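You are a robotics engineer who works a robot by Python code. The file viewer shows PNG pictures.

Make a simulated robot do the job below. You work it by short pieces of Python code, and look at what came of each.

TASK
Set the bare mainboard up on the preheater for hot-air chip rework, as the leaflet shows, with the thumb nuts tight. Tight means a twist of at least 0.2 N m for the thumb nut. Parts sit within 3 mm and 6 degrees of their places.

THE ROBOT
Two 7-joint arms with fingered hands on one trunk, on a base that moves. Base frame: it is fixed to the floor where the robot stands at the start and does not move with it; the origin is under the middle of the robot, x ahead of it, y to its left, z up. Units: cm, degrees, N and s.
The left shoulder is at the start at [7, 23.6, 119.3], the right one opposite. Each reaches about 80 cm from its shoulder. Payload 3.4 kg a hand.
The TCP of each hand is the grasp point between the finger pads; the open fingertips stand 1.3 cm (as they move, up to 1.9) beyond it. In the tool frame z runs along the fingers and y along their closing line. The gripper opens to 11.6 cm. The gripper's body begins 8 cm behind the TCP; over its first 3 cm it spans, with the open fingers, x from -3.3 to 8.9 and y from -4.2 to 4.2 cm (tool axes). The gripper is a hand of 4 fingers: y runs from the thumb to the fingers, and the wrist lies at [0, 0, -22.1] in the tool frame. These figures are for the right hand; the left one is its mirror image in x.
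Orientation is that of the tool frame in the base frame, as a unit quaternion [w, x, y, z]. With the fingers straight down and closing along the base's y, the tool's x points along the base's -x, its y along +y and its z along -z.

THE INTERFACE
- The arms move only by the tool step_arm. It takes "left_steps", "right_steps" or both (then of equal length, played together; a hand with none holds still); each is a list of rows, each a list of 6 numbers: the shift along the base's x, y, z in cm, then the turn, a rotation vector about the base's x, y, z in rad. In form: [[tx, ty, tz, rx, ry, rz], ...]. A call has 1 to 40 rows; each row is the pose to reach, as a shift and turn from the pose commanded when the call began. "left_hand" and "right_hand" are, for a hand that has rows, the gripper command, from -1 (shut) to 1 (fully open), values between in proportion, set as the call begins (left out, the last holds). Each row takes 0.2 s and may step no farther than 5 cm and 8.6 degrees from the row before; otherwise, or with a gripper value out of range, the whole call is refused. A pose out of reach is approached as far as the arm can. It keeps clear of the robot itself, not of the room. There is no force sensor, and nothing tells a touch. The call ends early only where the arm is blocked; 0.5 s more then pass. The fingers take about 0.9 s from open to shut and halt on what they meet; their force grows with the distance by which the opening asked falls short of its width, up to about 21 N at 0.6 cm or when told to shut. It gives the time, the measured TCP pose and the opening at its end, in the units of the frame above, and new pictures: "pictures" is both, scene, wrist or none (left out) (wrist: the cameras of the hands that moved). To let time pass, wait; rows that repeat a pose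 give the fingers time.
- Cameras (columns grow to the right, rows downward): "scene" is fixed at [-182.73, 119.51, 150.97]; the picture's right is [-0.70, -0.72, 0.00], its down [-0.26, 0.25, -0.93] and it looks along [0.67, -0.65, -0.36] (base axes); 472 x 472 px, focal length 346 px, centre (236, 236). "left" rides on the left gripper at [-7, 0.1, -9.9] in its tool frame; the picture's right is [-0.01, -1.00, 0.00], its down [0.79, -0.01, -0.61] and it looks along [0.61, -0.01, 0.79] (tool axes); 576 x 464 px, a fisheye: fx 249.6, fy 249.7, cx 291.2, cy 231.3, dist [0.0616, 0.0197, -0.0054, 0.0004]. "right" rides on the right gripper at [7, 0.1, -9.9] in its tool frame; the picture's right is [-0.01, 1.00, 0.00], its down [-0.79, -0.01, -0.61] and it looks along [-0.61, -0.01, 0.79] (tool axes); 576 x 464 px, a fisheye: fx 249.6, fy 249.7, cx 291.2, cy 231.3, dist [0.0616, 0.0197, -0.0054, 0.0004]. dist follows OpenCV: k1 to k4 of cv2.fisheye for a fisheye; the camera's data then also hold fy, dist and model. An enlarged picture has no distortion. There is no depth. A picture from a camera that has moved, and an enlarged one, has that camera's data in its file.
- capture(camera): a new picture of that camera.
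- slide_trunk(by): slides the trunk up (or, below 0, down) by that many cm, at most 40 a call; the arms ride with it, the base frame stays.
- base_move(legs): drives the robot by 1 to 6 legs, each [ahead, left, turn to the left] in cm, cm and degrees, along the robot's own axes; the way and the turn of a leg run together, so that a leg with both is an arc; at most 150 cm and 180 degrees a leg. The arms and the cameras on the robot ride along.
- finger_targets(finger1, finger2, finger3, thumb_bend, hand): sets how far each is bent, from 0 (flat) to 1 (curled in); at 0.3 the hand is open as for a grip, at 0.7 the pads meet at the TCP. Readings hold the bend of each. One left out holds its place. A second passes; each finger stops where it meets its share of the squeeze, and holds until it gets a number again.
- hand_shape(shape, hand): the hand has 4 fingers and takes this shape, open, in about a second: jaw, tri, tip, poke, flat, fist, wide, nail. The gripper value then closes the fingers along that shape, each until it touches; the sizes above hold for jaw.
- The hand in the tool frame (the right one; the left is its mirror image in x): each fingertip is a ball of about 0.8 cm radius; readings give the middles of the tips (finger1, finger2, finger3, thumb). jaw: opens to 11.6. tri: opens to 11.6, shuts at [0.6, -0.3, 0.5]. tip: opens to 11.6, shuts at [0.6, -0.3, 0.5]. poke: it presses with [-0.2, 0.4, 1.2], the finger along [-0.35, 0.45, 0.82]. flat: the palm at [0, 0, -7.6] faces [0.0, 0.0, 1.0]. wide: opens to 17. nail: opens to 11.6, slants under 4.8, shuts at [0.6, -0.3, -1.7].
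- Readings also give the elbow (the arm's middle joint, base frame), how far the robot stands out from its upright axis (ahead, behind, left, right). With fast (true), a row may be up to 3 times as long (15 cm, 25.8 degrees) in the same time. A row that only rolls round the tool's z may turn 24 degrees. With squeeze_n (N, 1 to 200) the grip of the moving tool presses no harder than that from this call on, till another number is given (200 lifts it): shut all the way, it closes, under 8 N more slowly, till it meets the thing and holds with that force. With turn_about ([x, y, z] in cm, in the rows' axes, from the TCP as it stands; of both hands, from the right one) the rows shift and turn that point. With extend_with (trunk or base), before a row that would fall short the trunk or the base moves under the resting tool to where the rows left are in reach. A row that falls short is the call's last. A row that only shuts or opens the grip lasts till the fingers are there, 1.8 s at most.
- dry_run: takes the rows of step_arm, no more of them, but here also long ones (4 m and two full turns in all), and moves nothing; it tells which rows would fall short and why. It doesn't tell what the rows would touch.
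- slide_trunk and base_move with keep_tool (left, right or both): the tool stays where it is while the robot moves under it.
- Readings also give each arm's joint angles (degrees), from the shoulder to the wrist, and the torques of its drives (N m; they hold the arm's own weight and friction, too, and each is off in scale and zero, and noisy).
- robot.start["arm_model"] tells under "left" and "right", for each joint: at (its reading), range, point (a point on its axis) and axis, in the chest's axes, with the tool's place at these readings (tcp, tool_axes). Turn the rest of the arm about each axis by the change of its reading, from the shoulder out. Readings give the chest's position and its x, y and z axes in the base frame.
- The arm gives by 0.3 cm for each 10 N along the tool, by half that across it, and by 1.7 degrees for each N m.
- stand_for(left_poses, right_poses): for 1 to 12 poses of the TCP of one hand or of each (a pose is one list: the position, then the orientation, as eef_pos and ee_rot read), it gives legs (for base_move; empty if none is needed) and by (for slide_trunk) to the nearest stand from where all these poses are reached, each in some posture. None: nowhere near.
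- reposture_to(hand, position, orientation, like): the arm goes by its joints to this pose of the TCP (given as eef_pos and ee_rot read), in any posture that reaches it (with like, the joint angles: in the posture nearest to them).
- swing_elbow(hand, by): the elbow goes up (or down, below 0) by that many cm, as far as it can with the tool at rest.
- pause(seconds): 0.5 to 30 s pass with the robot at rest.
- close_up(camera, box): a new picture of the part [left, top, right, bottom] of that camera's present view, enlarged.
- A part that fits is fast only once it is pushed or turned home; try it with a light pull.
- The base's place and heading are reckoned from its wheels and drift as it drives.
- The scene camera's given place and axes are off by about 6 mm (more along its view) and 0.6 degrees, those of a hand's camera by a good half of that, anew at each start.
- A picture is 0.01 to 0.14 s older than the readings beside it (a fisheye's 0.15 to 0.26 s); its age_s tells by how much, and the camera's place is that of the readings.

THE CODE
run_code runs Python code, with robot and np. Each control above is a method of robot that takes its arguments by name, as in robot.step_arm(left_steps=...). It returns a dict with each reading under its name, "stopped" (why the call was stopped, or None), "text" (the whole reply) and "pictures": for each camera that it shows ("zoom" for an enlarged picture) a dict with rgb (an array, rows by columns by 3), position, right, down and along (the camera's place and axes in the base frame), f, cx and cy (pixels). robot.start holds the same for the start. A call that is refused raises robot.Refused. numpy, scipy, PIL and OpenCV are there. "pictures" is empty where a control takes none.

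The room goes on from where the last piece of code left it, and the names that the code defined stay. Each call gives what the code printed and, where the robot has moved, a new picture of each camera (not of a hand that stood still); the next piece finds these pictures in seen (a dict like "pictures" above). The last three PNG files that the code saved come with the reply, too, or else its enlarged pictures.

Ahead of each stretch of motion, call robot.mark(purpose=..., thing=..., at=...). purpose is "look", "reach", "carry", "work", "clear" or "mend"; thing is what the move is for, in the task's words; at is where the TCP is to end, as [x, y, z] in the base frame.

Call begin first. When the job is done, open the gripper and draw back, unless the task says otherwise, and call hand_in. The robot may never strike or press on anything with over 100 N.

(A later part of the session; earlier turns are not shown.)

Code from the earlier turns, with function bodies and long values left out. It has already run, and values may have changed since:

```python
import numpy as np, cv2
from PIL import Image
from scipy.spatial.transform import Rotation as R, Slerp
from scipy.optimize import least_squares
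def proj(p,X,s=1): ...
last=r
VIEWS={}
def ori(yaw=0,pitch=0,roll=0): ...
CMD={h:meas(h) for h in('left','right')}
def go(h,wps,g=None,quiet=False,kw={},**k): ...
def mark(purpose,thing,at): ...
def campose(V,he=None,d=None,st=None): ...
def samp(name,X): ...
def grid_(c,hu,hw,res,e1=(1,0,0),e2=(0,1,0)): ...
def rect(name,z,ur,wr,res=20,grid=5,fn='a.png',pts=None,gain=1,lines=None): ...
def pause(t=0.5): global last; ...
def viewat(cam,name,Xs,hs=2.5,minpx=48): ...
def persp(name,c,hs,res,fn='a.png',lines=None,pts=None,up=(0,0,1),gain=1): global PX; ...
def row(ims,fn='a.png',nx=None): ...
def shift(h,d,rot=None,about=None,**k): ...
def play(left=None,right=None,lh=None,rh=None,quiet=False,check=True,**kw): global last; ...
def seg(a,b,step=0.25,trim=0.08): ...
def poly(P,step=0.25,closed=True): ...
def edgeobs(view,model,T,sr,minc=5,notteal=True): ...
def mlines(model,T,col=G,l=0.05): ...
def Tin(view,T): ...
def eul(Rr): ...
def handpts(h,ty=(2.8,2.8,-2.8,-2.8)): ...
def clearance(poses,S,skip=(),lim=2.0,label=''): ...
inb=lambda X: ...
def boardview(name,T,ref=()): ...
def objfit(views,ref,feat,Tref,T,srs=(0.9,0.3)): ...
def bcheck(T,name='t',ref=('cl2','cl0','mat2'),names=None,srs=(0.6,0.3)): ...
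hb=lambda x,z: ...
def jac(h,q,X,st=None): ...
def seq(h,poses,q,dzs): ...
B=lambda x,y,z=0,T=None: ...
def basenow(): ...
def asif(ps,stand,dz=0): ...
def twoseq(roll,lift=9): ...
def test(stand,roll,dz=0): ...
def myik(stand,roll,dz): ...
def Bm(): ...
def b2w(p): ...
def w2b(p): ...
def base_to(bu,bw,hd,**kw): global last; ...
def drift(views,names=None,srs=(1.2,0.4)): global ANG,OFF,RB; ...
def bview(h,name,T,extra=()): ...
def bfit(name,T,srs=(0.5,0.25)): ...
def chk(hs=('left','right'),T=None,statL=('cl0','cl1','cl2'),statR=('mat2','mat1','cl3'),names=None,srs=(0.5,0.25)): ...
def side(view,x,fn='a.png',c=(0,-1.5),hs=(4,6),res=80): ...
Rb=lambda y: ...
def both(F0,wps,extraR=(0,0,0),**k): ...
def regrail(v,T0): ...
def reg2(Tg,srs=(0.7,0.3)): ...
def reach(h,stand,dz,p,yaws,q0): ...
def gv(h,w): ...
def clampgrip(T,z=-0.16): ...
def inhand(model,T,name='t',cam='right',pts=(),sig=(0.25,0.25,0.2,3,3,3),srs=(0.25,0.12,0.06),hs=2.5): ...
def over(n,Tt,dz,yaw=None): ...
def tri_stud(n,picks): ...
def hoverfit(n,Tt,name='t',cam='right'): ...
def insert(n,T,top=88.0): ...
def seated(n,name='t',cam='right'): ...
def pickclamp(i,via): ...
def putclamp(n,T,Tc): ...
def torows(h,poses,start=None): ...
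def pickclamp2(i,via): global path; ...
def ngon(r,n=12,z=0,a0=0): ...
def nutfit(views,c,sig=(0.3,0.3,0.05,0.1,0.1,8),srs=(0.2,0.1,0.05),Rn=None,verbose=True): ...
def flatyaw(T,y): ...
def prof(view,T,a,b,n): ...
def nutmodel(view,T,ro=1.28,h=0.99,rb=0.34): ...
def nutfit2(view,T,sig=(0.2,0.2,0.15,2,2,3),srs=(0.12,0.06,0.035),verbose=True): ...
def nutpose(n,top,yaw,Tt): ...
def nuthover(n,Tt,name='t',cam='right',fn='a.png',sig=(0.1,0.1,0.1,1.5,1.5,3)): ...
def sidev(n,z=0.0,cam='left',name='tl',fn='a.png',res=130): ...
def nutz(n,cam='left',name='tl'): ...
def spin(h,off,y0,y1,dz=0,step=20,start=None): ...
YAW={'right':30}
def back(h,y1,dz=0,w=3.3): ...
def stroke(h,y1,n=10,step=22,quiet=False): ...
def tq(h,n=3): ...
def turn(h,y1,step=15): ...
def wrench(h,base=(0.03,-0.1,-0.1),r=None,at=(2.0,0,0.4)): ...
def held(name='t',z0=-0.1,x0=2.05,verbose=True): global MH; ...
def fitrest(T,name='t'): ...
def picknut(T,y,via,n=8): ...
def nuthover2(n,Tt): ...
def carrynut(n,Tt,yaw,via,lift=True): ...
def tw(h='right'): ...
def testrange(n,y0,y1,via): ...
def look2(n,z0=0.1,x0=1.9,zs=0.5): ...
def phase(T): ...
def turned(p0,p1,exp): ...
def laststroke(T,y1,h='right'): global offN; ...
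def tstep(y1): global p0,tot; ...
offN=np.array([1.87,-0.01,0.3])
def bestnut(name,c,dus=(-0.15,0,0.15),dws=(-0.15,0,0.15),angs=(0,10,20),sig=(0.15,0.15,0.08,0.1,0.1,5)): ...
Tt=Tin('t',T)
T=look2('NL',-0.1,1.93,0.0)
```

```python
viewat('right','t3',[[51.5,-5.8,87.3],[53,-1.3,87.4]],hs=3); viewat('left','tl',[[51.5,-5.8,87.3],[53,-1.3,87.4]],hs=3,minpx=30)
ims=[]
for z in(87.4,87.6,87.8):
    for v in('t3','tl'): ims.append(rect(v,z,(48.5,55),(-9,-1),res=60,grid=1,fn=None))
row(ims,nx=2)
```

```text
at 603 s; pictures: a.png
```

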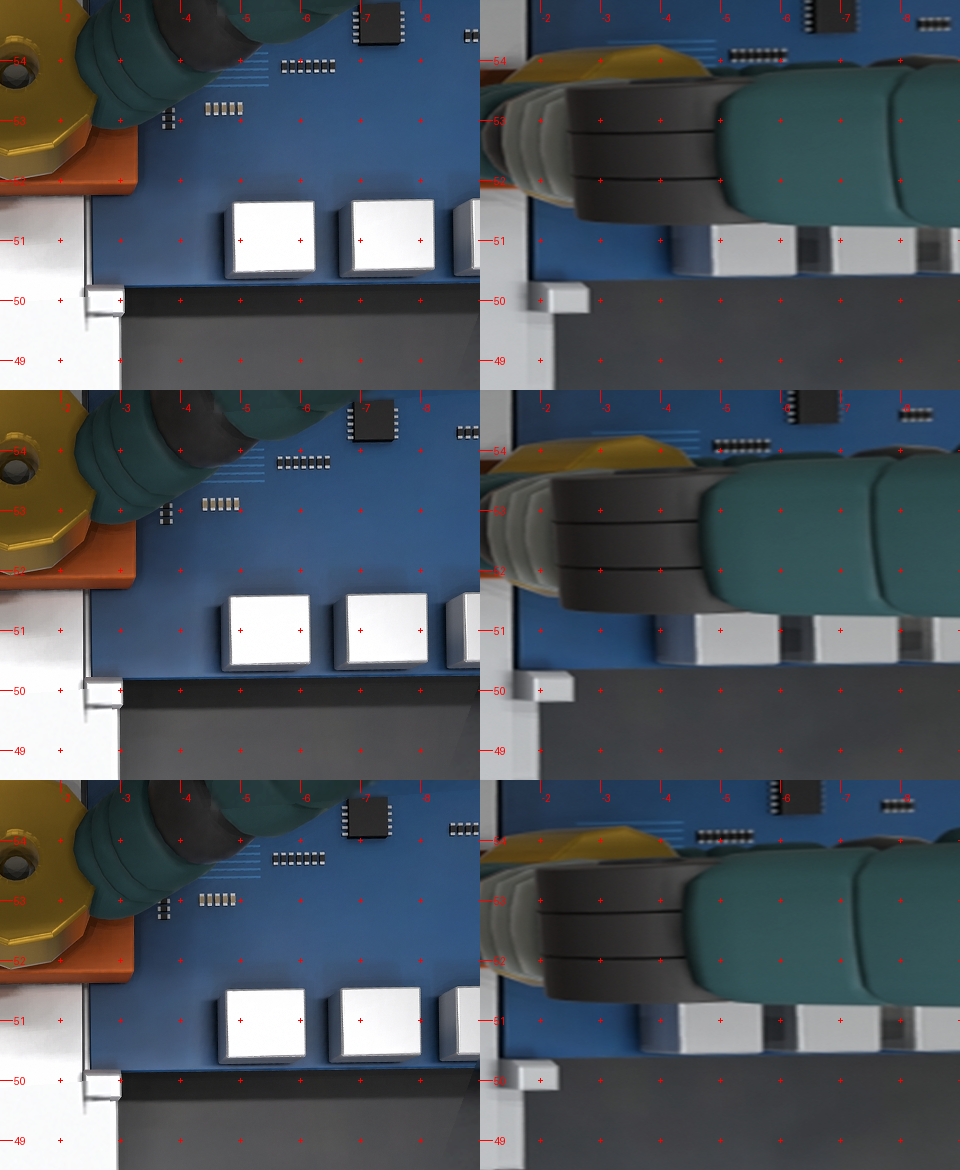

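```python
mark('work','thumb nut',CMD['right'][0]); p0=phase(T)
off1=np.array([1.95,-0.12,0.3])
ps=spin('right',off1,365,10,dz=-0.02,step=22); play(right=ps,fast=True); YAW['right']=10
wrench('right')
P,Q=CMD['right']; c=P+Q.apply(off1)+[0,0,0.12]; offN=np.array([1.88,0,0.3])
# wind back, easing to the centred and slightly leaning pose
n=17; tt=np.linspace(0,n,400); vv=np.minimum(1,np.minimum(tt/1.5,(n-tt)/1.5)); ss=np.cumsum(vv); ss/=ss[-1]; ps=[CMD['right']]
for s in np.interp(np.arange(1,n+1),tt,ss):
    k=min(1,s*4); Qs=ori(10+355*s,4*k); cc=c-[0,0,0.12*(1-k)]; ps.append((cc-Qs.apply(off1+(offN-off1)*k),Qs))
play(right=ps,rh=gv('right',3.3),fast=True); YAW['right']=365
T=look2('NL',-0.1,1.9,0.0); tot=turned(p0,phase(T),345); p0=phase(T); print(tot)
```

```text
t=606.8 right: p=[54.77 -0.85 89.18] ypr=[ 9.86 -0.11  0.04] dcmd=[ 0.1  -0.21  0.12] drot=[ 0.03  0.11 -0.14] w=1.2 q=[33.3, -2.8, -69.3, 84.7, -149.7, 98.8, 172.2] tq=[9.35, -4.5, 3.42, 3.36, -0.22, -0.1, -0.13] stop=None
hand on nut: Fx -1.1 Fy -0.2 N, twist -0.027 Nm
t=611.7 right: p=[54.7  -1.17 89.38] ypr=[ 5.34  3.9  -0.35] dcmd=[ 0.09 -0.24  0.07] drot=[-0.36  0.07  0.31] w=3.46 q=[77.1, -4.5, -114.5, 87.4, -106.7, 68.3, -155.3] tq=[11.25, -1.2, 5.64, 0.1, 0.03, -0.07, -0.15] stop=None
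nut in tool [ 1.98  0.07 -0.2 ] phase in hand 1.0 abs phase 6.1 score 95
rel stud [-0.12 -0.06  0.4 ]
hand on nut: Fx 0.0 Fy -0.2 N, twist -0.047 Nm
[54.75 -1.27 89.31] [54.62 -0.93 89.31]
348.8301445572197
at 612 s; pictures: scene, right, a.png
```

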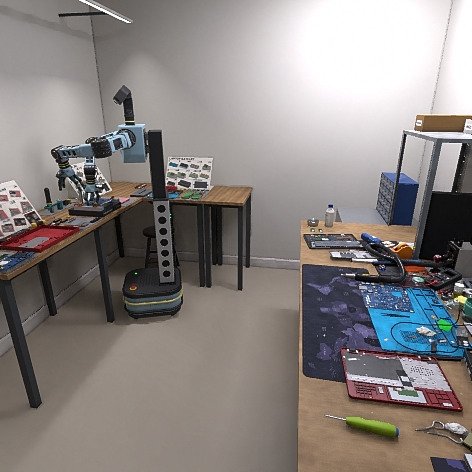

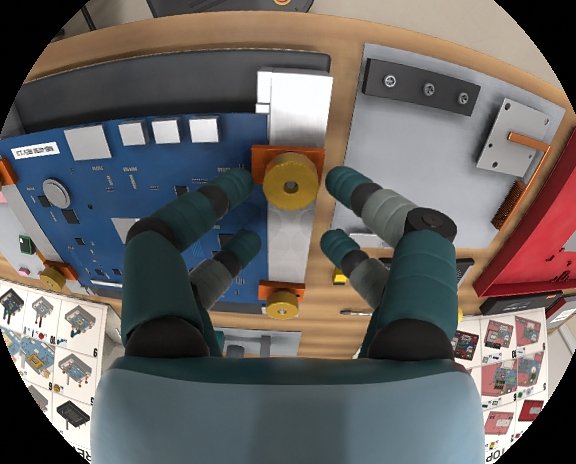

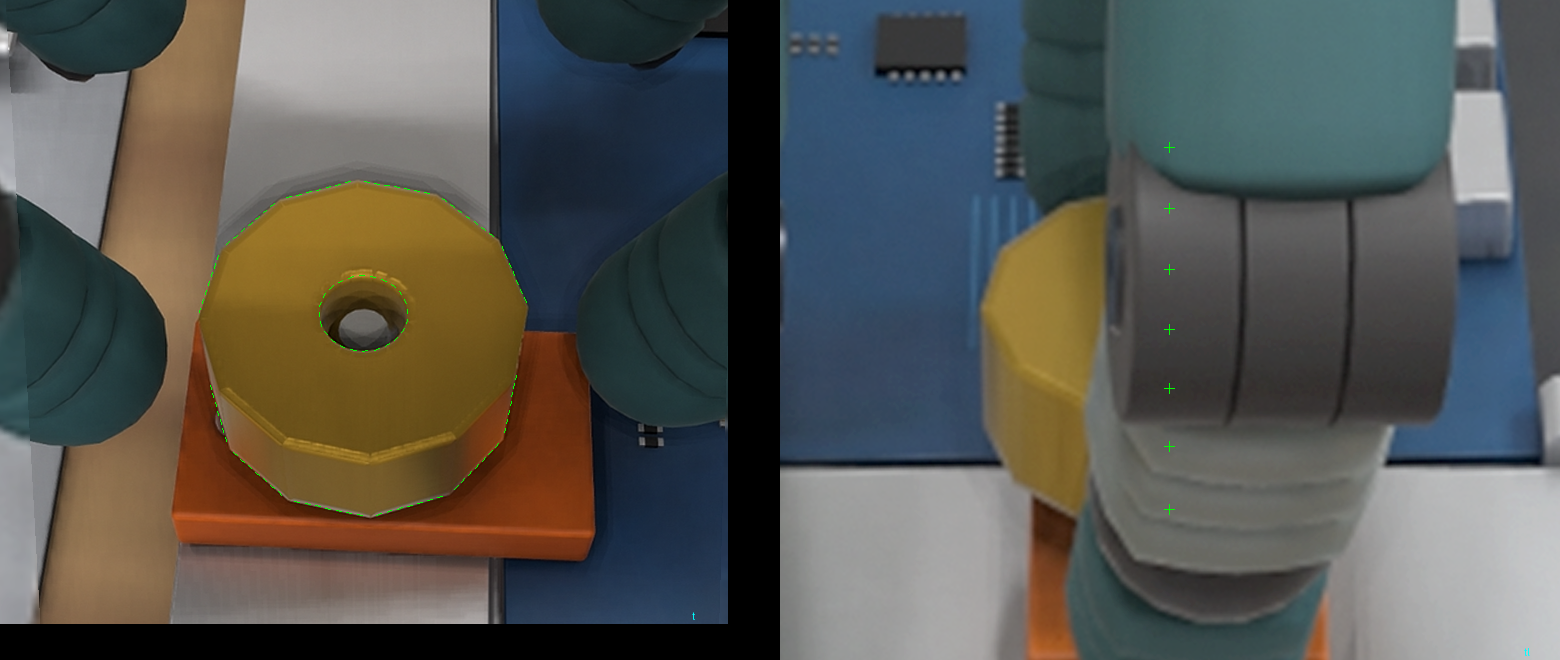

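```python
for k in range(3):
    stroke('right',14); wrench('right')
    back('right',367,dz=0.03 if k<2 else 0.0); T=held(z0=-0.15,x0=1.95); d=turned(p0,phase(T),340); p0=phase(T); tot+=d; print('turned',d,'total',tot)
T=look2('NL',-0.15,1.95,0.0)
```

```text
t=616.5 right: p=[54.44 -0.92 89.27] ypr=[13.79  4.19  0.34] dcmd=[-0.13 -0.27  0.06] drot=[ 0.38 -0.11 -0.19] w=1.34 q=[33.7, -1.6, -72.7, 87.8, -152.3, 97.9, 171.6] tq=[8.05, -5.0, 2.71, 3.46, 0.18, 0.41, -0.1] stop=None
   tips [1.89, 1.64, 0.51] [1.9, -1.82, 0.42]
hand on nut: Fx 1.0 Fy -2.1 N, twist 0.043 Nm
nut in tool [ 1.94  0.15 -0.08] phase in hand 18.6 abs phase 25.9 score 95
turned 340.1890404289759 total 689.0191849861956
t=626.9 right: p=[54.58 -0.93 89.14] ypr=[14.27  4.1  -0.14] dcmd=[ 0.01 -0.29 -0.  ] drot=[-0.11 -0.13  0.26] w=1.6 q=[34.5, -1.6, -73.4, 87.3, -151.4, 98.0, 171.7] tq=[9.53, -6.49, 3.38, 4.59, 0.22, -0.6, -0.07] stop=None
   tips [1.87, 1.76, 0.4] [1.88, -1.65, 0.44]
hand on nut: Fx 0.5 Fy 2.3 N, twist -0.016 Nm
nut in tool [ 1.92 -0.04 -0.18] phase in hand 3.3 abs phase 10.5 score 90
turned 345.3869585909445 total 1034.40614357714
t=636.7 right: p=[54.49 -0.82 89.23] ypr=[14.17  3.7  -0.2 ] dcmd=[-0.08 -0.17  0.15] drot=[-0.26  0.25  0.16] w=1.4 q=[34.8, -1.7, -73.6, 87.0, -150.7, 97.7, 172.0] tq=[7.2, -5.21, 2.7, 3.82, 0.39, -0.22, -0.09] stop=None
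   tips [1.93, 1.67, 0.31] [1.85, -1.68, 0.44]
hand on nut: Fx 1.5 Fy 0.8 N, twist -0.005 Nm
nut in tool [ 1.94 -0.06 -0.07] phase in hand 12.9 abs phase 19.7 score 96
turned 350.82338368855017 total 1385.2295272656902
nut in tool [ 1.94 -0.06 -0.07] phase in hand 12.9 abs phase 19.7 score 96
rel stud [-0.09  0.07  0.06]
hand on nut: Fx 0.0 Fy -0.3 N, twist -0.064 Nm
[54.73 -0.96 89.09] [54.61 -0.87 89.08]
at 642 s; pictures: scene, a.png
```

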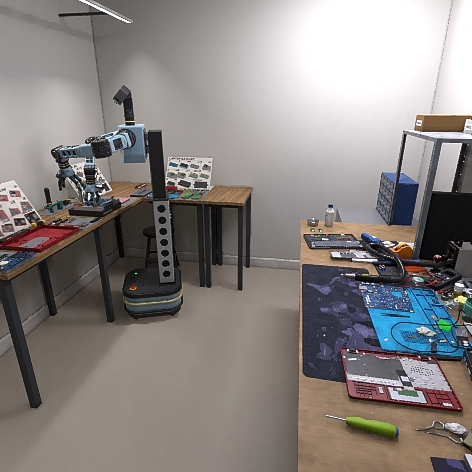

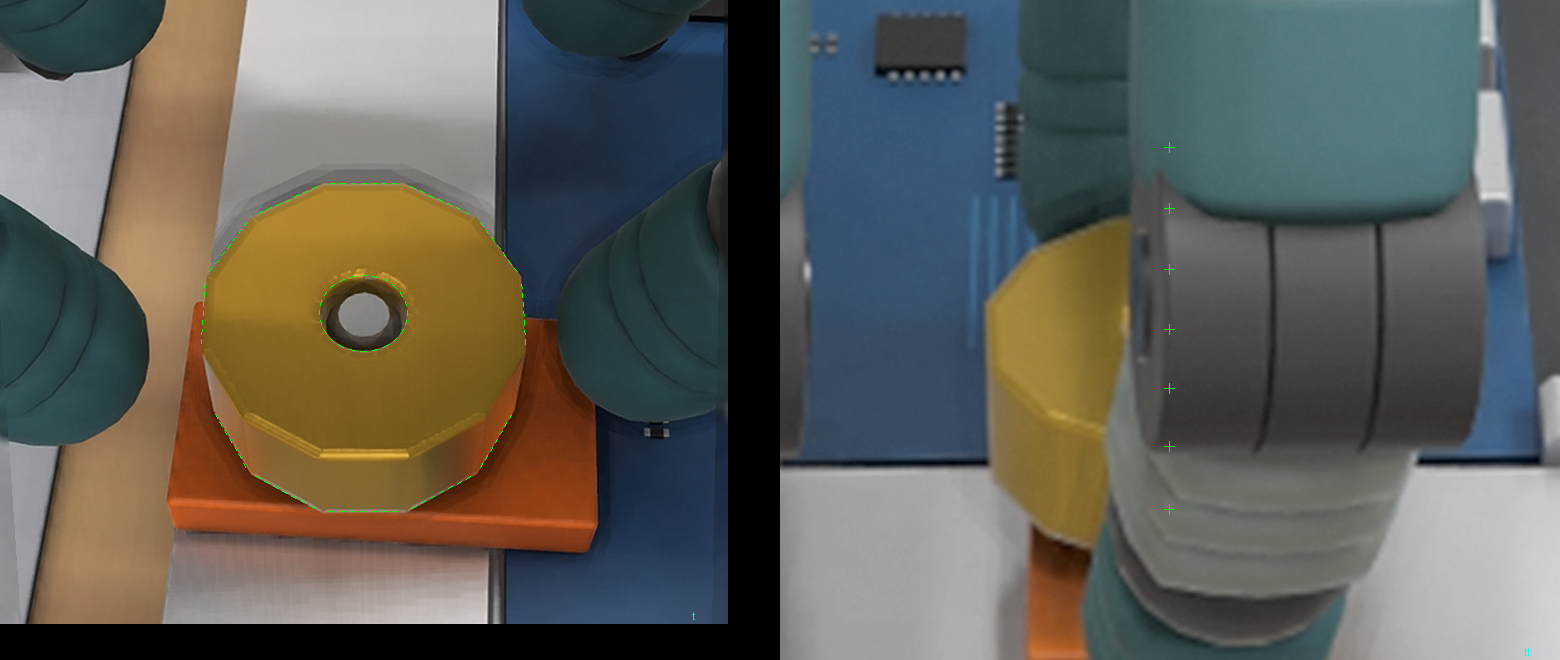

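```python
offN=np.array([1.9,0,0.3])
stroke('right',170,n=200); s=tw(); T=held(z0=-0.1,x0=1.94); d=turned(p0,phase(T),185); p0=phase(T); tot+=d; print('turned',d,'total',tot)
if s<0.15: s,T=tstep(130)
persp('t',T[1],(2.4,2.8),130,fn='a.png',lines=mlines(MH,T,l=0.02))
```

```text
t=645.1 right: p=[50.99 -1.12 89.22] ypr=[169.89   4.16   0.24] dcmd=[ 0.09 -0.35  0.2 ] drot=[-0.2   0.2  -0.09] w=1.44 q=[58.0, 0.2, -96.7, 87.7, -118.5, 80.9, 31.9] tq=[10.25, -4.2, 5.73, 3.02, 0.65, -0.29, -0.02] stop=None
   tips [1.9, 1.6, 0.37] [1.77, -1.73, 0.31]
hand on nut: Fx -2.8 Fy 0.7 N, twist 0.066 Nm
nut in tool [ 1.89 -0.02 -0.09] phase in hand 19.7 abs phase 9.6 score 83
turned 190.03320102363506 total 1575.2627282893252
t=646.7 right: p=[51.54  0.15 89.17] ypr=[130.09   4.23   0.3 ] dcmd=[-0.01 -0.19  0.15] drot=[-0.02  0.38  0.12] w=1.44 q=[53.2, 0.1, -92.0, 86.9, -125.2, 82.7, 69.4] tq=[7.9, -4.7, 5.06, 3.79, 0.56, -0.99, -0.02] stop=None
   tips [1.9, 1.6, 0.37] [1.77, -1.73, 0.31]
hand on nut: Fx -4.5 Fy 0.8 N, twist 0.065 Nm
nut in tool [ 1.93 -0.01 -0.16] phase in hand 21.1 abs phase 1.1 score 81
turned 38.5 total 1613.8
at 647 s; pictures: scene, right, a.png
```

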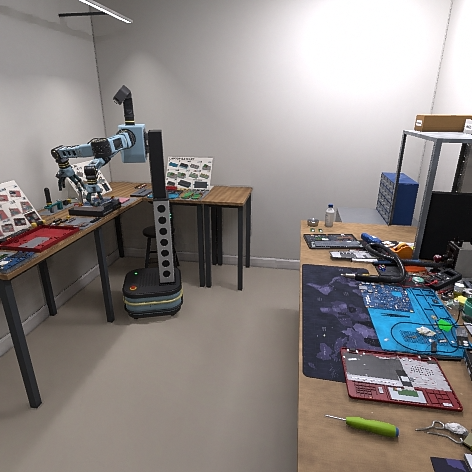

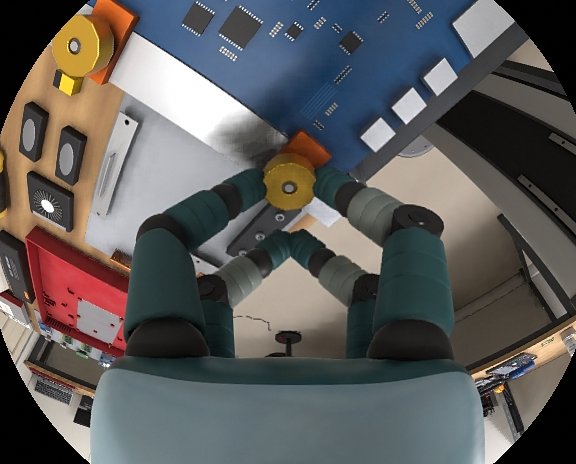

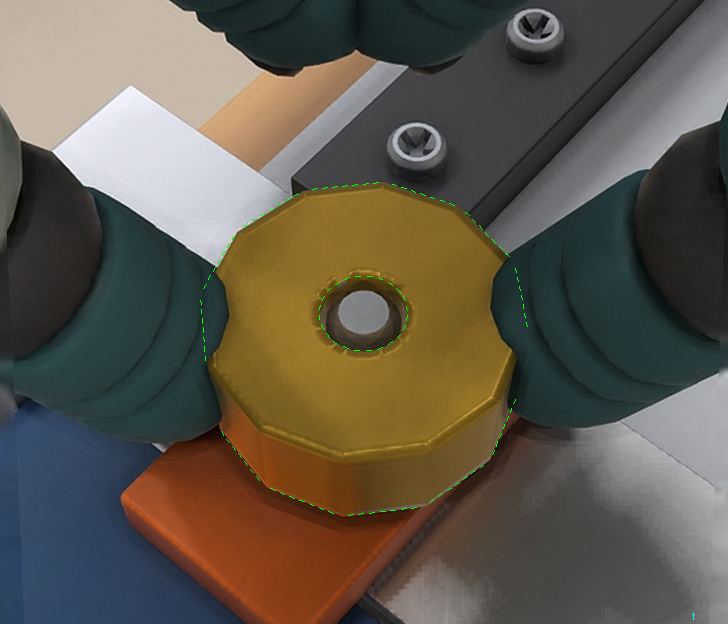

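```python
def tstep2(y1,dx=0,dy=0):
    global tot,p0
    h='right'; y0=YAW[h]; ps=spin(h,offN,y0,y1,dz=-0.05*(y0-y1)/360,step=15); e=CMD[h][1].apply([dx,dy,0])*[1,1,0]
    ps=[(p+e*min(1,(i+1)/2),q) for i,(p,q) in enumerate(ps)]; play(right=ps,fast=True); YAW[h]=y1
    s=tw(); T=held(z0=-0.15,x0=1.9); d=turned(p0,phase(T),y0-y1-3); p0=phase(T); tot+=d; print('turned %.1f total %.1f'%(d,tot)); return s,T
s,T=tstep2(100,dx=0.15)
persp('t',T[1],(2.4,2.8),130,fn='a.png',lines=mlines(MH,T,l=0.02))
```

```text
t=648.0 right: p=[52.46  0.54 89.05] ypr=[100.37   3.92   0.1 ] dcmd=[-0.06 -0.09  0.04] drot=[-0.1   0.09  0.38] w=1.43 q=[49.5, 0.3, -88.2, 86.8, -131.0, 85.1, 96.9] tq=[9.86, -2.01, 5.42, 2.75, -0.29, -0.23, -0.06] stop=None
hand on nut: Fx -0.7 Fy -1.4 N, twist 0.067 Nm
nut in tool [ 1.86 -0.   -0.11] phase in hand 24.1 abs phase 4.3 score 77
turned 26.8 total 1640.6
at 648 s; pictures: scene, right, a.png
```

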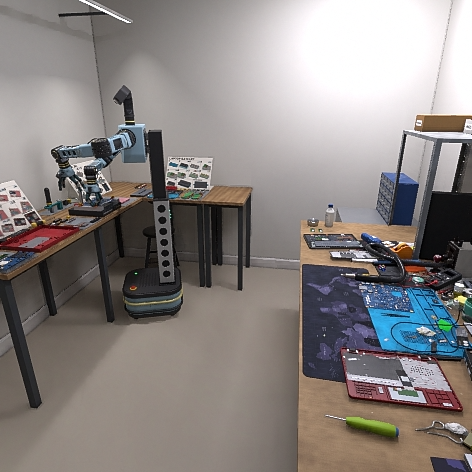

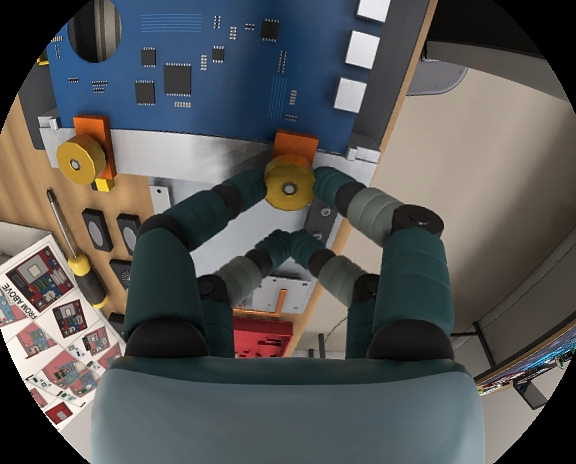

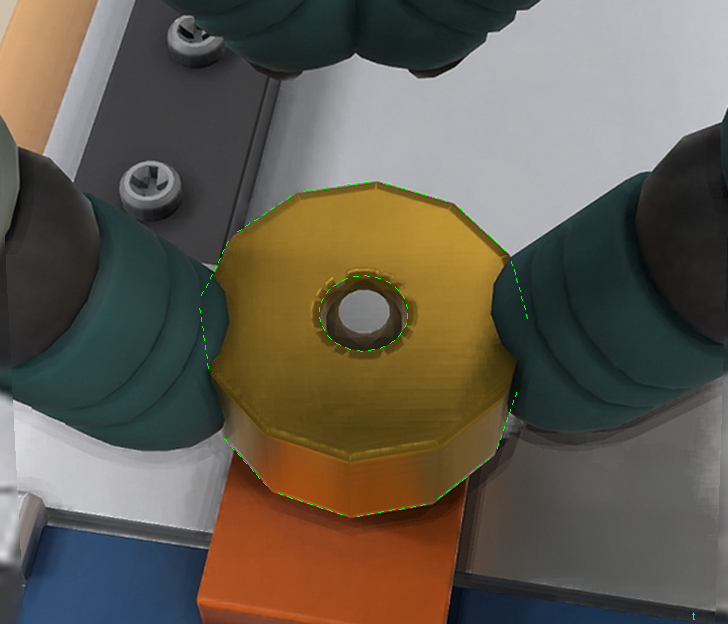

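```python
s,T=tstep2(72)
if s<0.27 and Tin('t',T)[1][0]>1.78: s,T=tstep2(52)
persp('t',T[1],(2.4,2.8),130,fn='a.png',lines=mlines(MH,T,l=0.02))
```

```text
t=649.2 right: p=[53.34  0.42 89.21] ypr=[72.53  4.22  0.23] dcmd=[-0.08 -0.15  0.2 ] drot=[0.28 0.15 0.55] w=1.43 q=[45.6, 0.2, -84.3, 86.7, -136.7, 87.9, 122.0] tq=[10.32, -1.97, 5.25, 2.64, -0.58, -0.13, 0.07] stop=None
hand on nut: Fx -1.6 Fy -2.2 N, twist 0.215 Nm
nut in tool [ 1.89 -0.   -0.12] phase in hand 28.3 abs phase 10.7 score 82
turned 23.6 total 1664.2
t=650.4 right: p=[53.82  0.07 89.07] ypr=[52.44  3.89  0.07] dcmd=[-0.18 -0.2   0.07] drot=[-0.04  0.12  0.44] w=1.43 q=[42.5, 0.0, -81.3, 86.9, -141.0, 90.8, 140.0] tq=[9.41, -2.9, 4.58, 2.17, -0.34, 0.29, 0.16] stop=None
hand on nut: Fx -0.1 Fy -2.4 N, twist 0.307 Nm
nut in tool [ 1.87 -0.   -0.1 ] phase in hand 1.9 abs phase 24.2 score 85
turned 16.5 total 1680.7
at 650 s; pictures: scene, right, a.png
```

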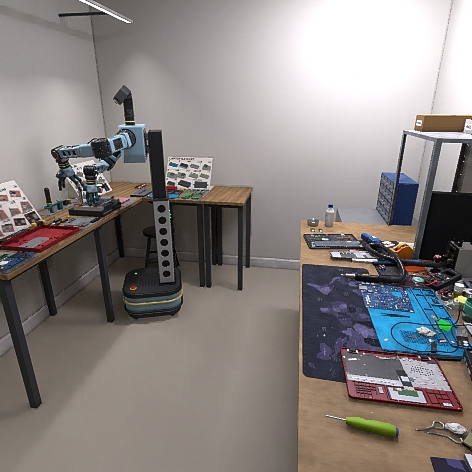

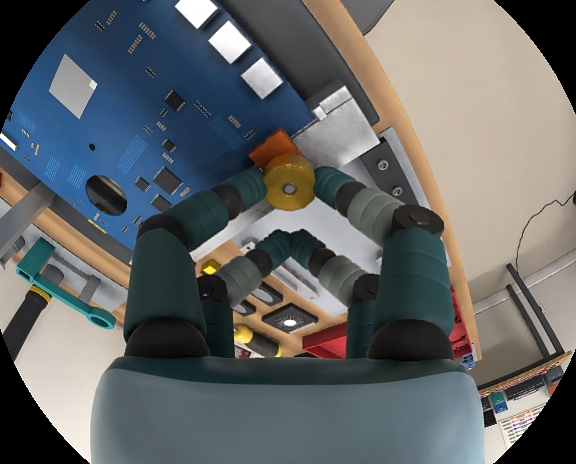

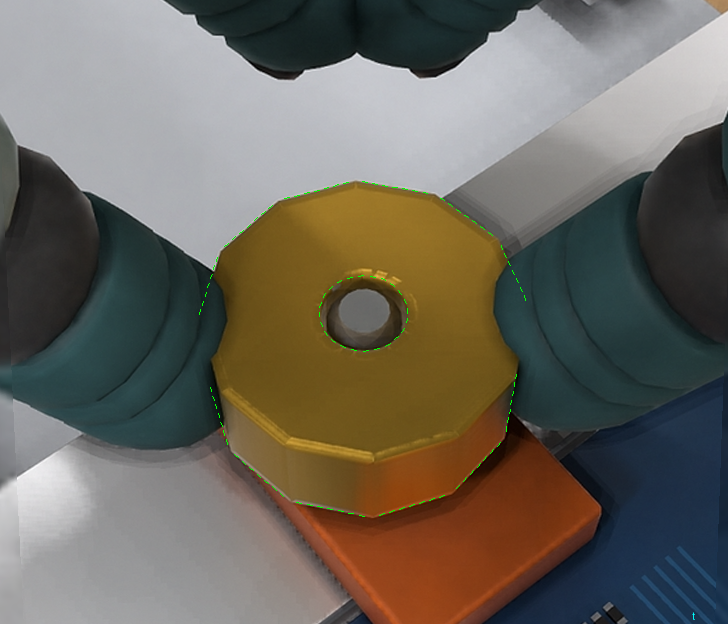

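```python
def cover(X):
    out=[]
    for v,V in VIEWS.items():
        try: o,C=campose(V)
        except Exception: continue
        Xc=(np.array(X,float)-o)@C; best=0
        for p in V['tiles']:
            q=dict(p,position=np.zeros(3),right=np.array([1.,0,0]),down=np.array([0,1.,0]),along=np.array([0,0,1.]))
            if Xc[2]<=0: continue
            uv=proj(q,Xc); h,w=p['rgb'].shape[:2]
            if 0<uv[0]<w and 0<uv[1]<h: best=max(best,p['f']/np.linalg.norm(Xc))
        if best: out.append((v,round(best,1),np.round(o).tolist()))
    return sorted(out,key=lambda k:-k[1])
for X in([86,-45,86],[88,-60,90],[69.7,-33,81.5],[68,-40,81],[91,-20,82],[88,-6,85]): print(X,cover(X)[:7])
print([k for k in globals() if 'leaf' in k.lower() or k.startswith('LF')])
```

```text
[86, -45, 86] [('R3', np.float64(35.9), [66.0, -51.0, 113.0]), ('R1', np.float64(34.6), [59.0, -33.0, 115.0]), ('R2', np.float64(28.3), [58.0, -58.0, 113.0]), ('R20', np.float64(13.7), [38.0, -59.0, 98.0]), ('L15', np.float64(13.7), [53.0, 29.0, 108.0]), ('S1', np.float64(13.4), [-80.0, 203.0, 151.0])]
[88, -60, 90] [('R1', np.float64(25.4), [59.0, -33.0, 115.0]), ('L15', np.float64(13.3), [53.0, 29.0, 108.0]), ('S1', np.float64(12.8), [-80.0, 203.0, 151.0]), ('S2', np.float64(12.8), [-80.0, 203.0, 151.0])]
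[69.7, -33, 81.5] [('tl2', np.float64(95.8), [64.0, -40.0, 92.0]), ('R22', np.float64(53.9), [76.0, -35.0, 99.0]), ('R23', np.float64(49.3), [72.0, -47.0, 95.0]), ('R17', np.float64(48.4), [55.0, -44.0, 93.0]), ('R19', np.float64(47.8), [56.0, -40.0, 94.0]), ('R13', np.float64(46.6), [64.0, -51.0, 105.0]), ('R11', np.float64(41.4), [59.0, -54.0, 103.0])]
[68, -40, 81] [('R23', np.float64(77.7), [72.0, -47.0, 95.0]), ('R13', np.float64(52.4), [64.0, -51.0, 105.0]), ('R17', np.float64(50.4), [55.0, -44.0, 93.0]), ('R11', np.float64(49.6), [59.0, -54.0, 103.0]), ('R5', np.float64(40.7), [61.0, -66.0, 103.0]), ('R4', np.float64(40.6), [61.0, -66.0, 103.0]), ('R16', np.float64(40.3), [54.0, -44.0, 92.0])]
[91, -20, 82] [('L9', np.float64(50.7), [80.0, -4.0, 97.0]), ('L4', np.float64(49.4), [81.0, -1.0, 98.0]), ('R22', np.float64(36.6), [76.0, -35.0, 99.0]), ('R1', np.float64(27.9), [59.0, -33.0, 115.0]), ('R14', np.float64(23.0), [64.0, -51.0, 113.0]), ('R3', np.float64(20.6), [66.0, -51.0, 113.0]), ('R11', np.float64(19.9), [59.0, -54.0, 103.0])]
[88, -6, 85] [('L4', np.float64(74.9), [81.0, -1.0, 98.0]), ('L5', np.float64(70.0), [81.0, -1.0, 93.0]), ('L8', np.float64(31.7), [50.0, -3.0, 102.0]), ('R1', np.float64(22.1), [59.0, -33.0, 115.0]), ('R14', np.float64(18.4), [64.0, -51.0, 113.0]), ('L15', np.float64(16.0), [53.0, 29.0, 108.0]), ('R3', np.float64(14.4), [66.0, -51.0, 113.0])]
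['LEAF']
at 650 s; pictures: none, as the robot has not moved
```

```python
def leafimg(v,w0,w1,s0,s1,res):
    e1=np.array([0.56,0,0.83]); c=np.array([82.6,(w0+w1)/2,80.3])+e1*(s0+s1)/2
    return Image.fromarray(samp(v,grid_(c,(s1-s0)/2,(w1-w0)/2,res,e1,(0,1,0))))
leafimg('R3',-77,-30,-1,33,36).save('a.png')
leafimg('R1',-77,-30,-1,33,36).save('b.png')
```

```text
at 650 s; pictures: a.png, b.png
```

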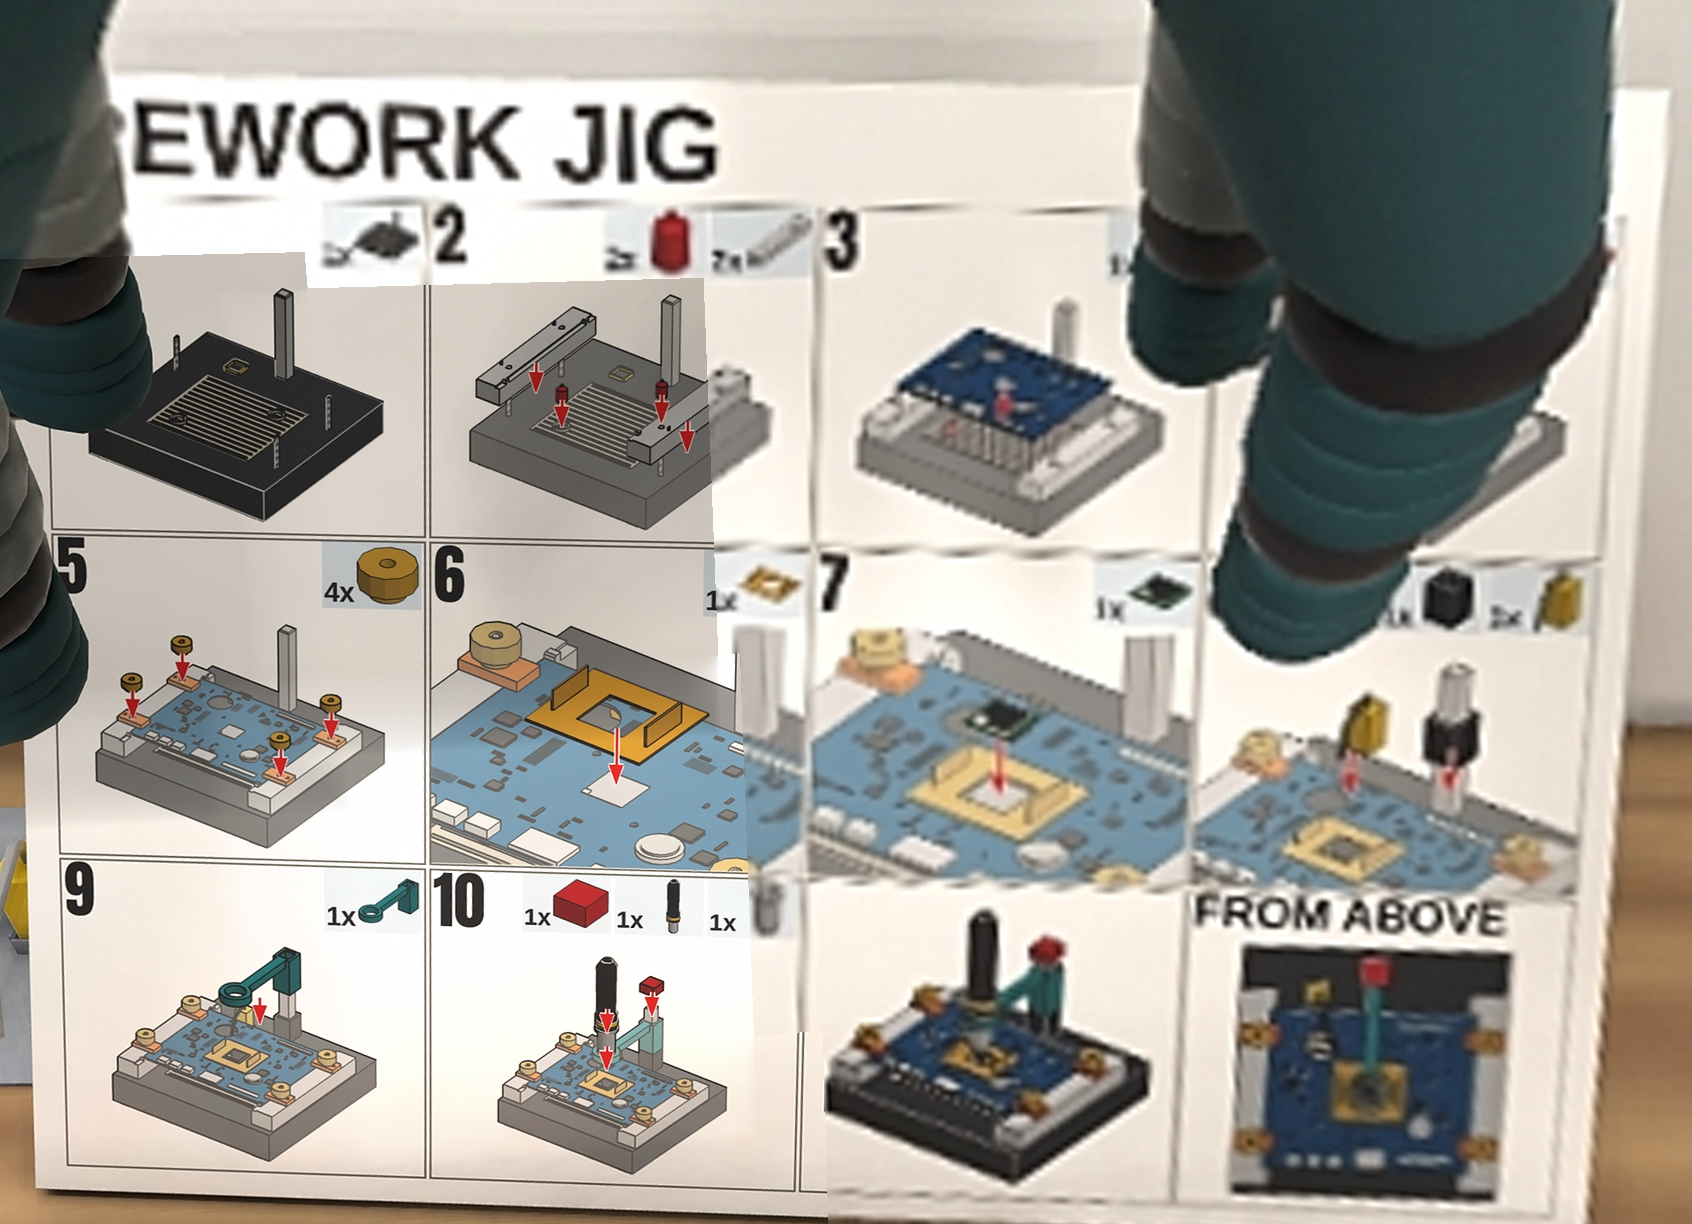

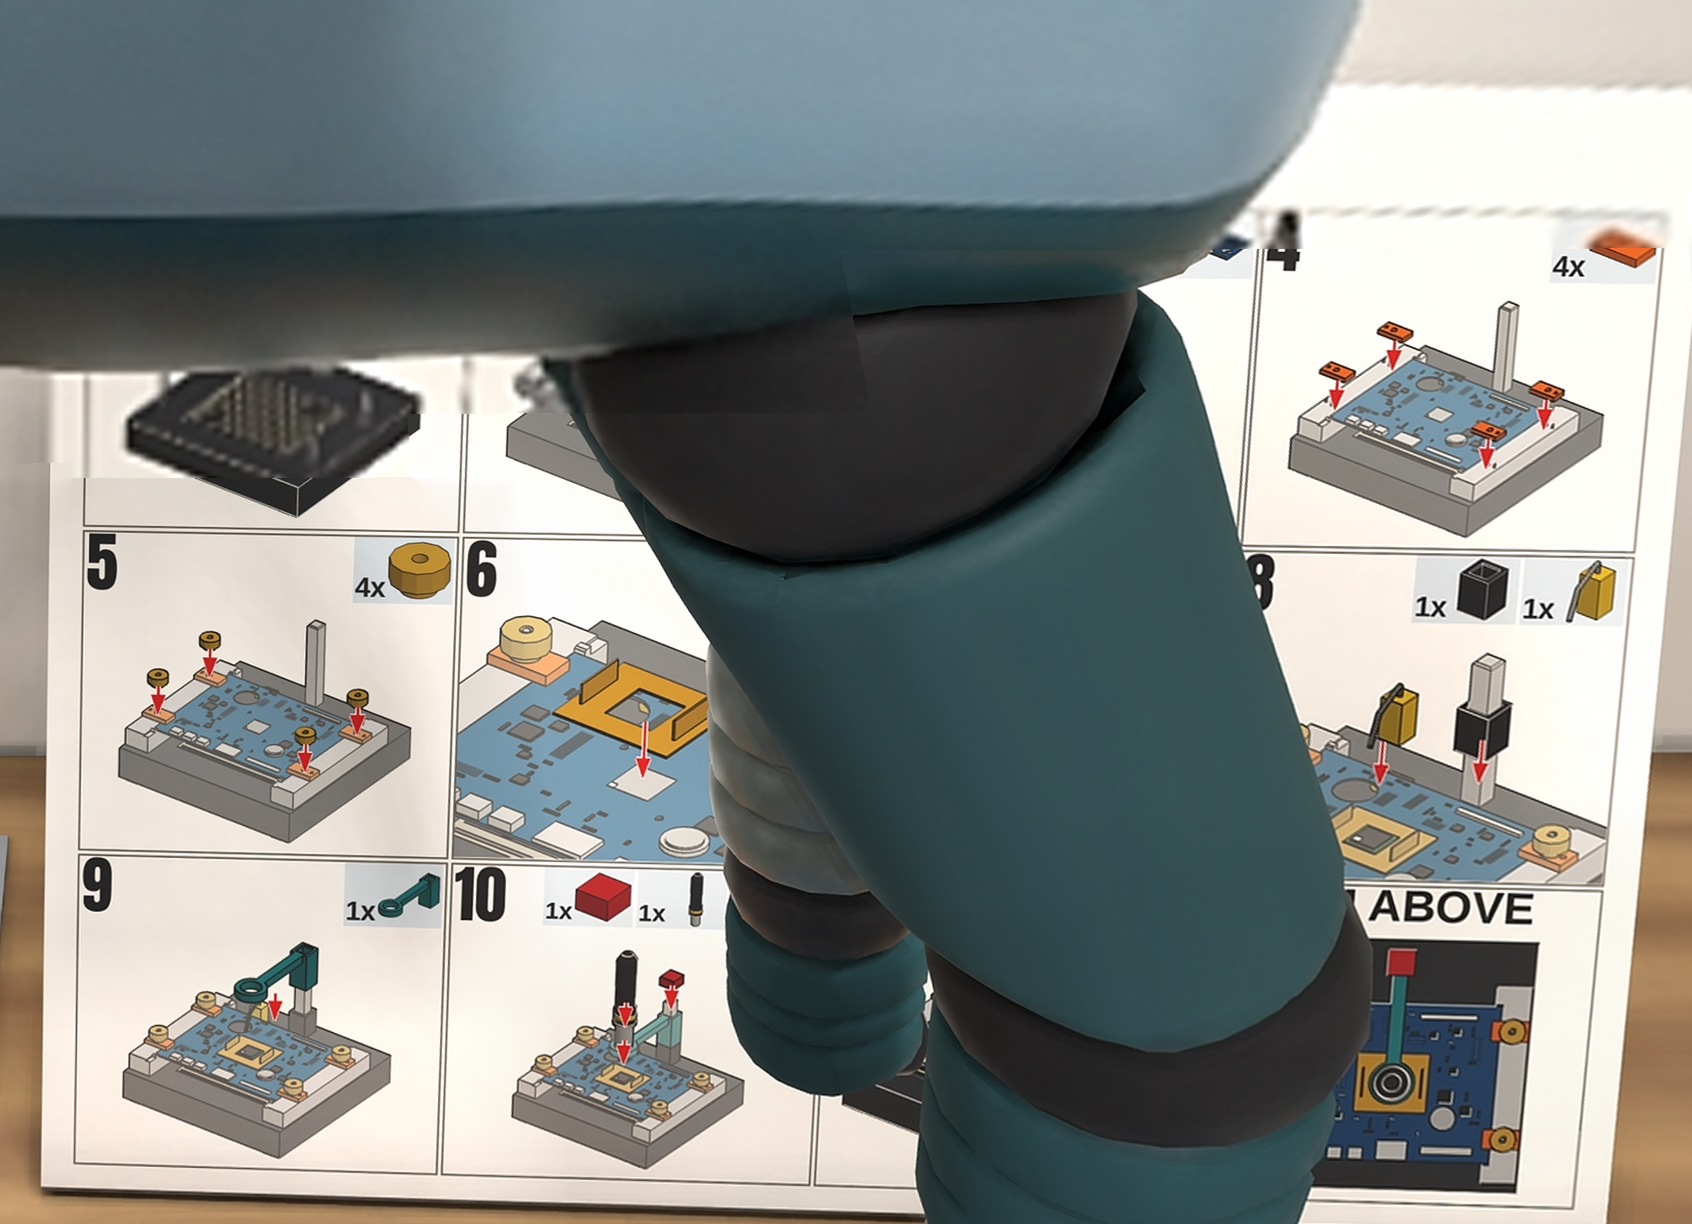

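```python
c=[69.7,-32.9,81.2]
ims=[persp(v,c,(3.2,5),80,fn=None,gain=1.4) for v in('R17','R19','R16','R20','tl2','R23')]
row(ims,nx=2)
```

```text
at 650 s; pictures: a.png
```

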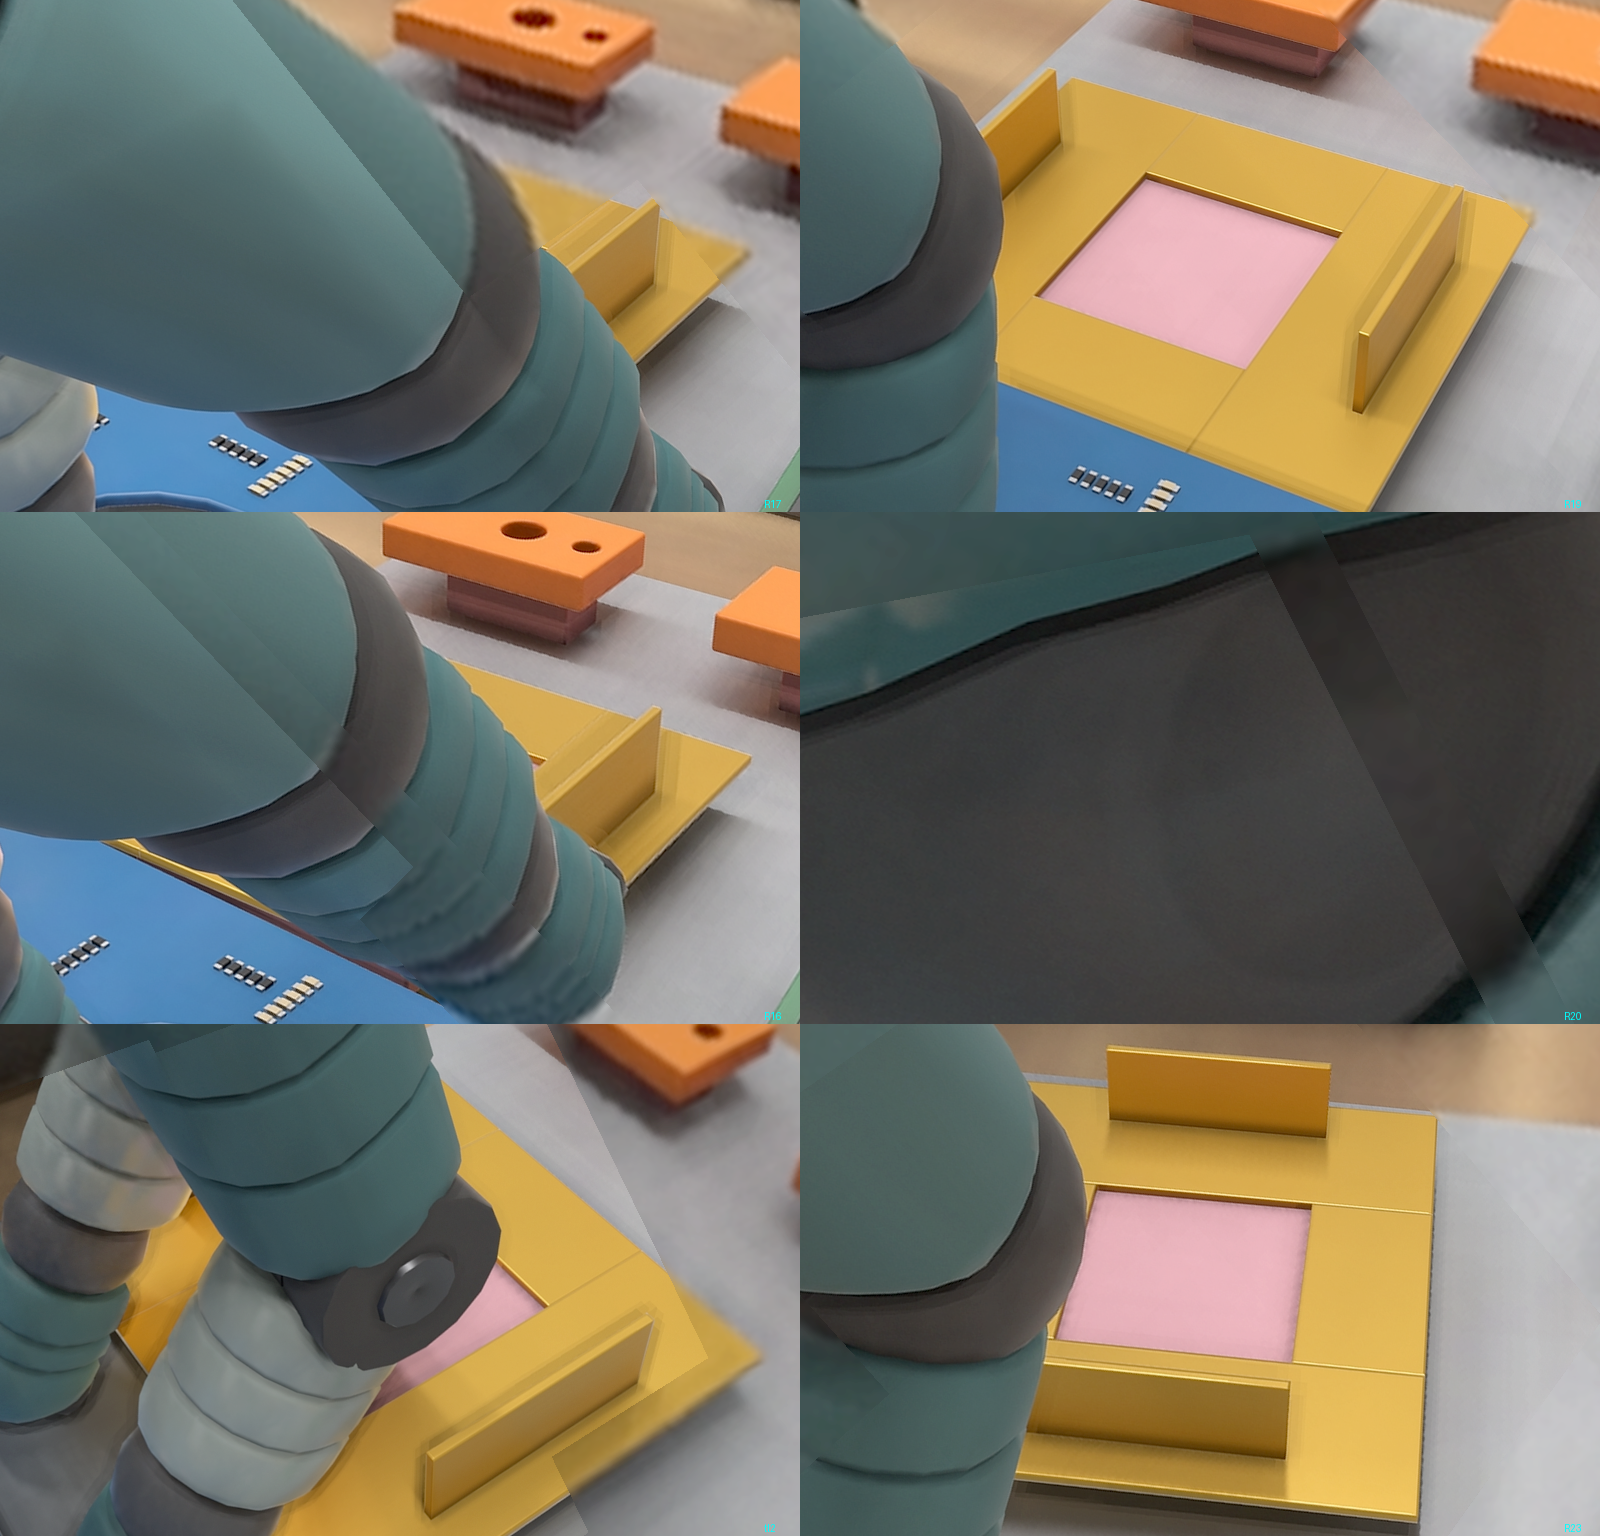

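```python
def shmodel(p,oc=None):
    a,b,s,t,l,h=p[:6]; th=0.12; pt=0.12
    m=poly([[a,b,0],[a,-b,0],[-a,-b,0],[-a,b,0]],0.25)+poly([[s,s,0],[s,-s,0],[-s,-s,0],[-s,s,0]],0.2)
    for sg in(1,-1):
        # tab: the edges seen from oc
        face=t-th if oc is None or abs(oc[1])<t-th or oc[1]*sg<0 else t
        far=t if face<t else t-th
        m+=seg([-l,sg*far,h],[l,sg*far,h],0.2)+seg([-l,sg*face,0],[l,sg*face,0],0.2)
        if oc is not None and abs(oc[1]-sg*t)>5:
            m+=seg([-l,sg*face,0.1],[-l,sg*face,h],0.2)+seg([l,sg*face,0.1],[l,sg*face,h],0.2)
    return m
def modelfit(mf,p0,views,T,srs=(0.3,0.15,0.07),sp=0.3,sT=(0.5,0.5,0.3,0.3,0.3,3),vfree=0.05):
    p=np.array(p0,float); x=np.zeros(6); n=len(p); dv=np.zeros((len(views),3))
    mk=lambda x:(R.from_rotvec(x[3:]*np.pi/180)*T[0],T[1]+x[:3])
    for sr in srs:
        Tn=mk(x); ocs=[Tn[0].inv().apply(campose(VIEWS[v])[0]-Tn[1]) for v in views]
        ms=[mf(p,oc) for oc in ocs]; J=[]
        for oc,m in zip(ocs,ms):
            P0=np.array([k[0] for k in m]); Jk=[]
            for i in range(n):
                for e in(1e-4,-1e-4):
                    q=p.copy(); q[i]+=e; P1=np.array([k[0] for k in mf(q,oc)])
                    if P1.shape==P0.shape: break
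                Jk.append((P1-P0)/e)
            J.append((P0,np.array(Jk)))
        ob=[edgeobs(v,m,(Tn[0],Tn[1]+d),sr) for v,m,d in zip(views,ms,dv)]
        def f(z,raw=False):
            Rr,t=mk(z[:6]); dp=z[6:6+n]; D=z[6+n:].reshape(-1,3); es=[]
            for (P0,Jk),(ok,o,N,Y),d in zip(J,ob,D):
                X=Rr.apply(P0+np.tensordot(dp,Jk,1))+t+d; es.append(((X-o)*N).sum(1)[ok])
            e=np.concatenate(es)
            if raw: return es
            c=max(sr/5,0.012); return np.r_[np.sign(e)*np.sqrt(np.log1p((e/c)**2))*c/0.03,z[:6]/np.array(sT),(p+dp-p0)/sp,z[6+n:]/vfree]
        s=least_squares(f,np.r_[x,np.zeros(n),dv.ravel()]); x=s.x[:6]; p=p+s.x[6:6+n]; dv=s.x[6+n:].reshape(-1,3); es=f(s.x,True)
    T=mk(x); print('p',np.round(p,3),'T',T[1],eul(T[0]),'inl',[(int((np.abs(e)<0.03).sum()),len(e)) for e in es],'dv',np.round(dv,2).tolist())
    return p,T,dv
vs=['R22','R23','R19']
pS,TS0,dv=modelfit(shmodel,[2.95,3.45,1.4,2.8,1.55,1.4],vs,(Rb(1),np.array([69.7,-32.9,81.2])))
row([persp(v,TS0[1],(3.6,5),80,fn=None,lines=mlines(shmodel(pS,TS0[0].inv().apply(campose(VIEWS[v])[0]-TS0[1])),(TS0[0],TS0[1]+d))) for v,d in zip(vs,dv)],nx=2)
```

```text
p [2.97 3.47 1.42 2.89 1.5  1.07] T [ 69.57 -32.84  81.19] [ 1.08 -0.11  0.49] inl [(187, 220), (183, 191), (123, 166)] dv [[0.05, -0.0, -0.06], [-0.02, 0.05, 0.08], [-0.03, -0.04, -0.02]]
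at 650 s; pictures: a.png
```

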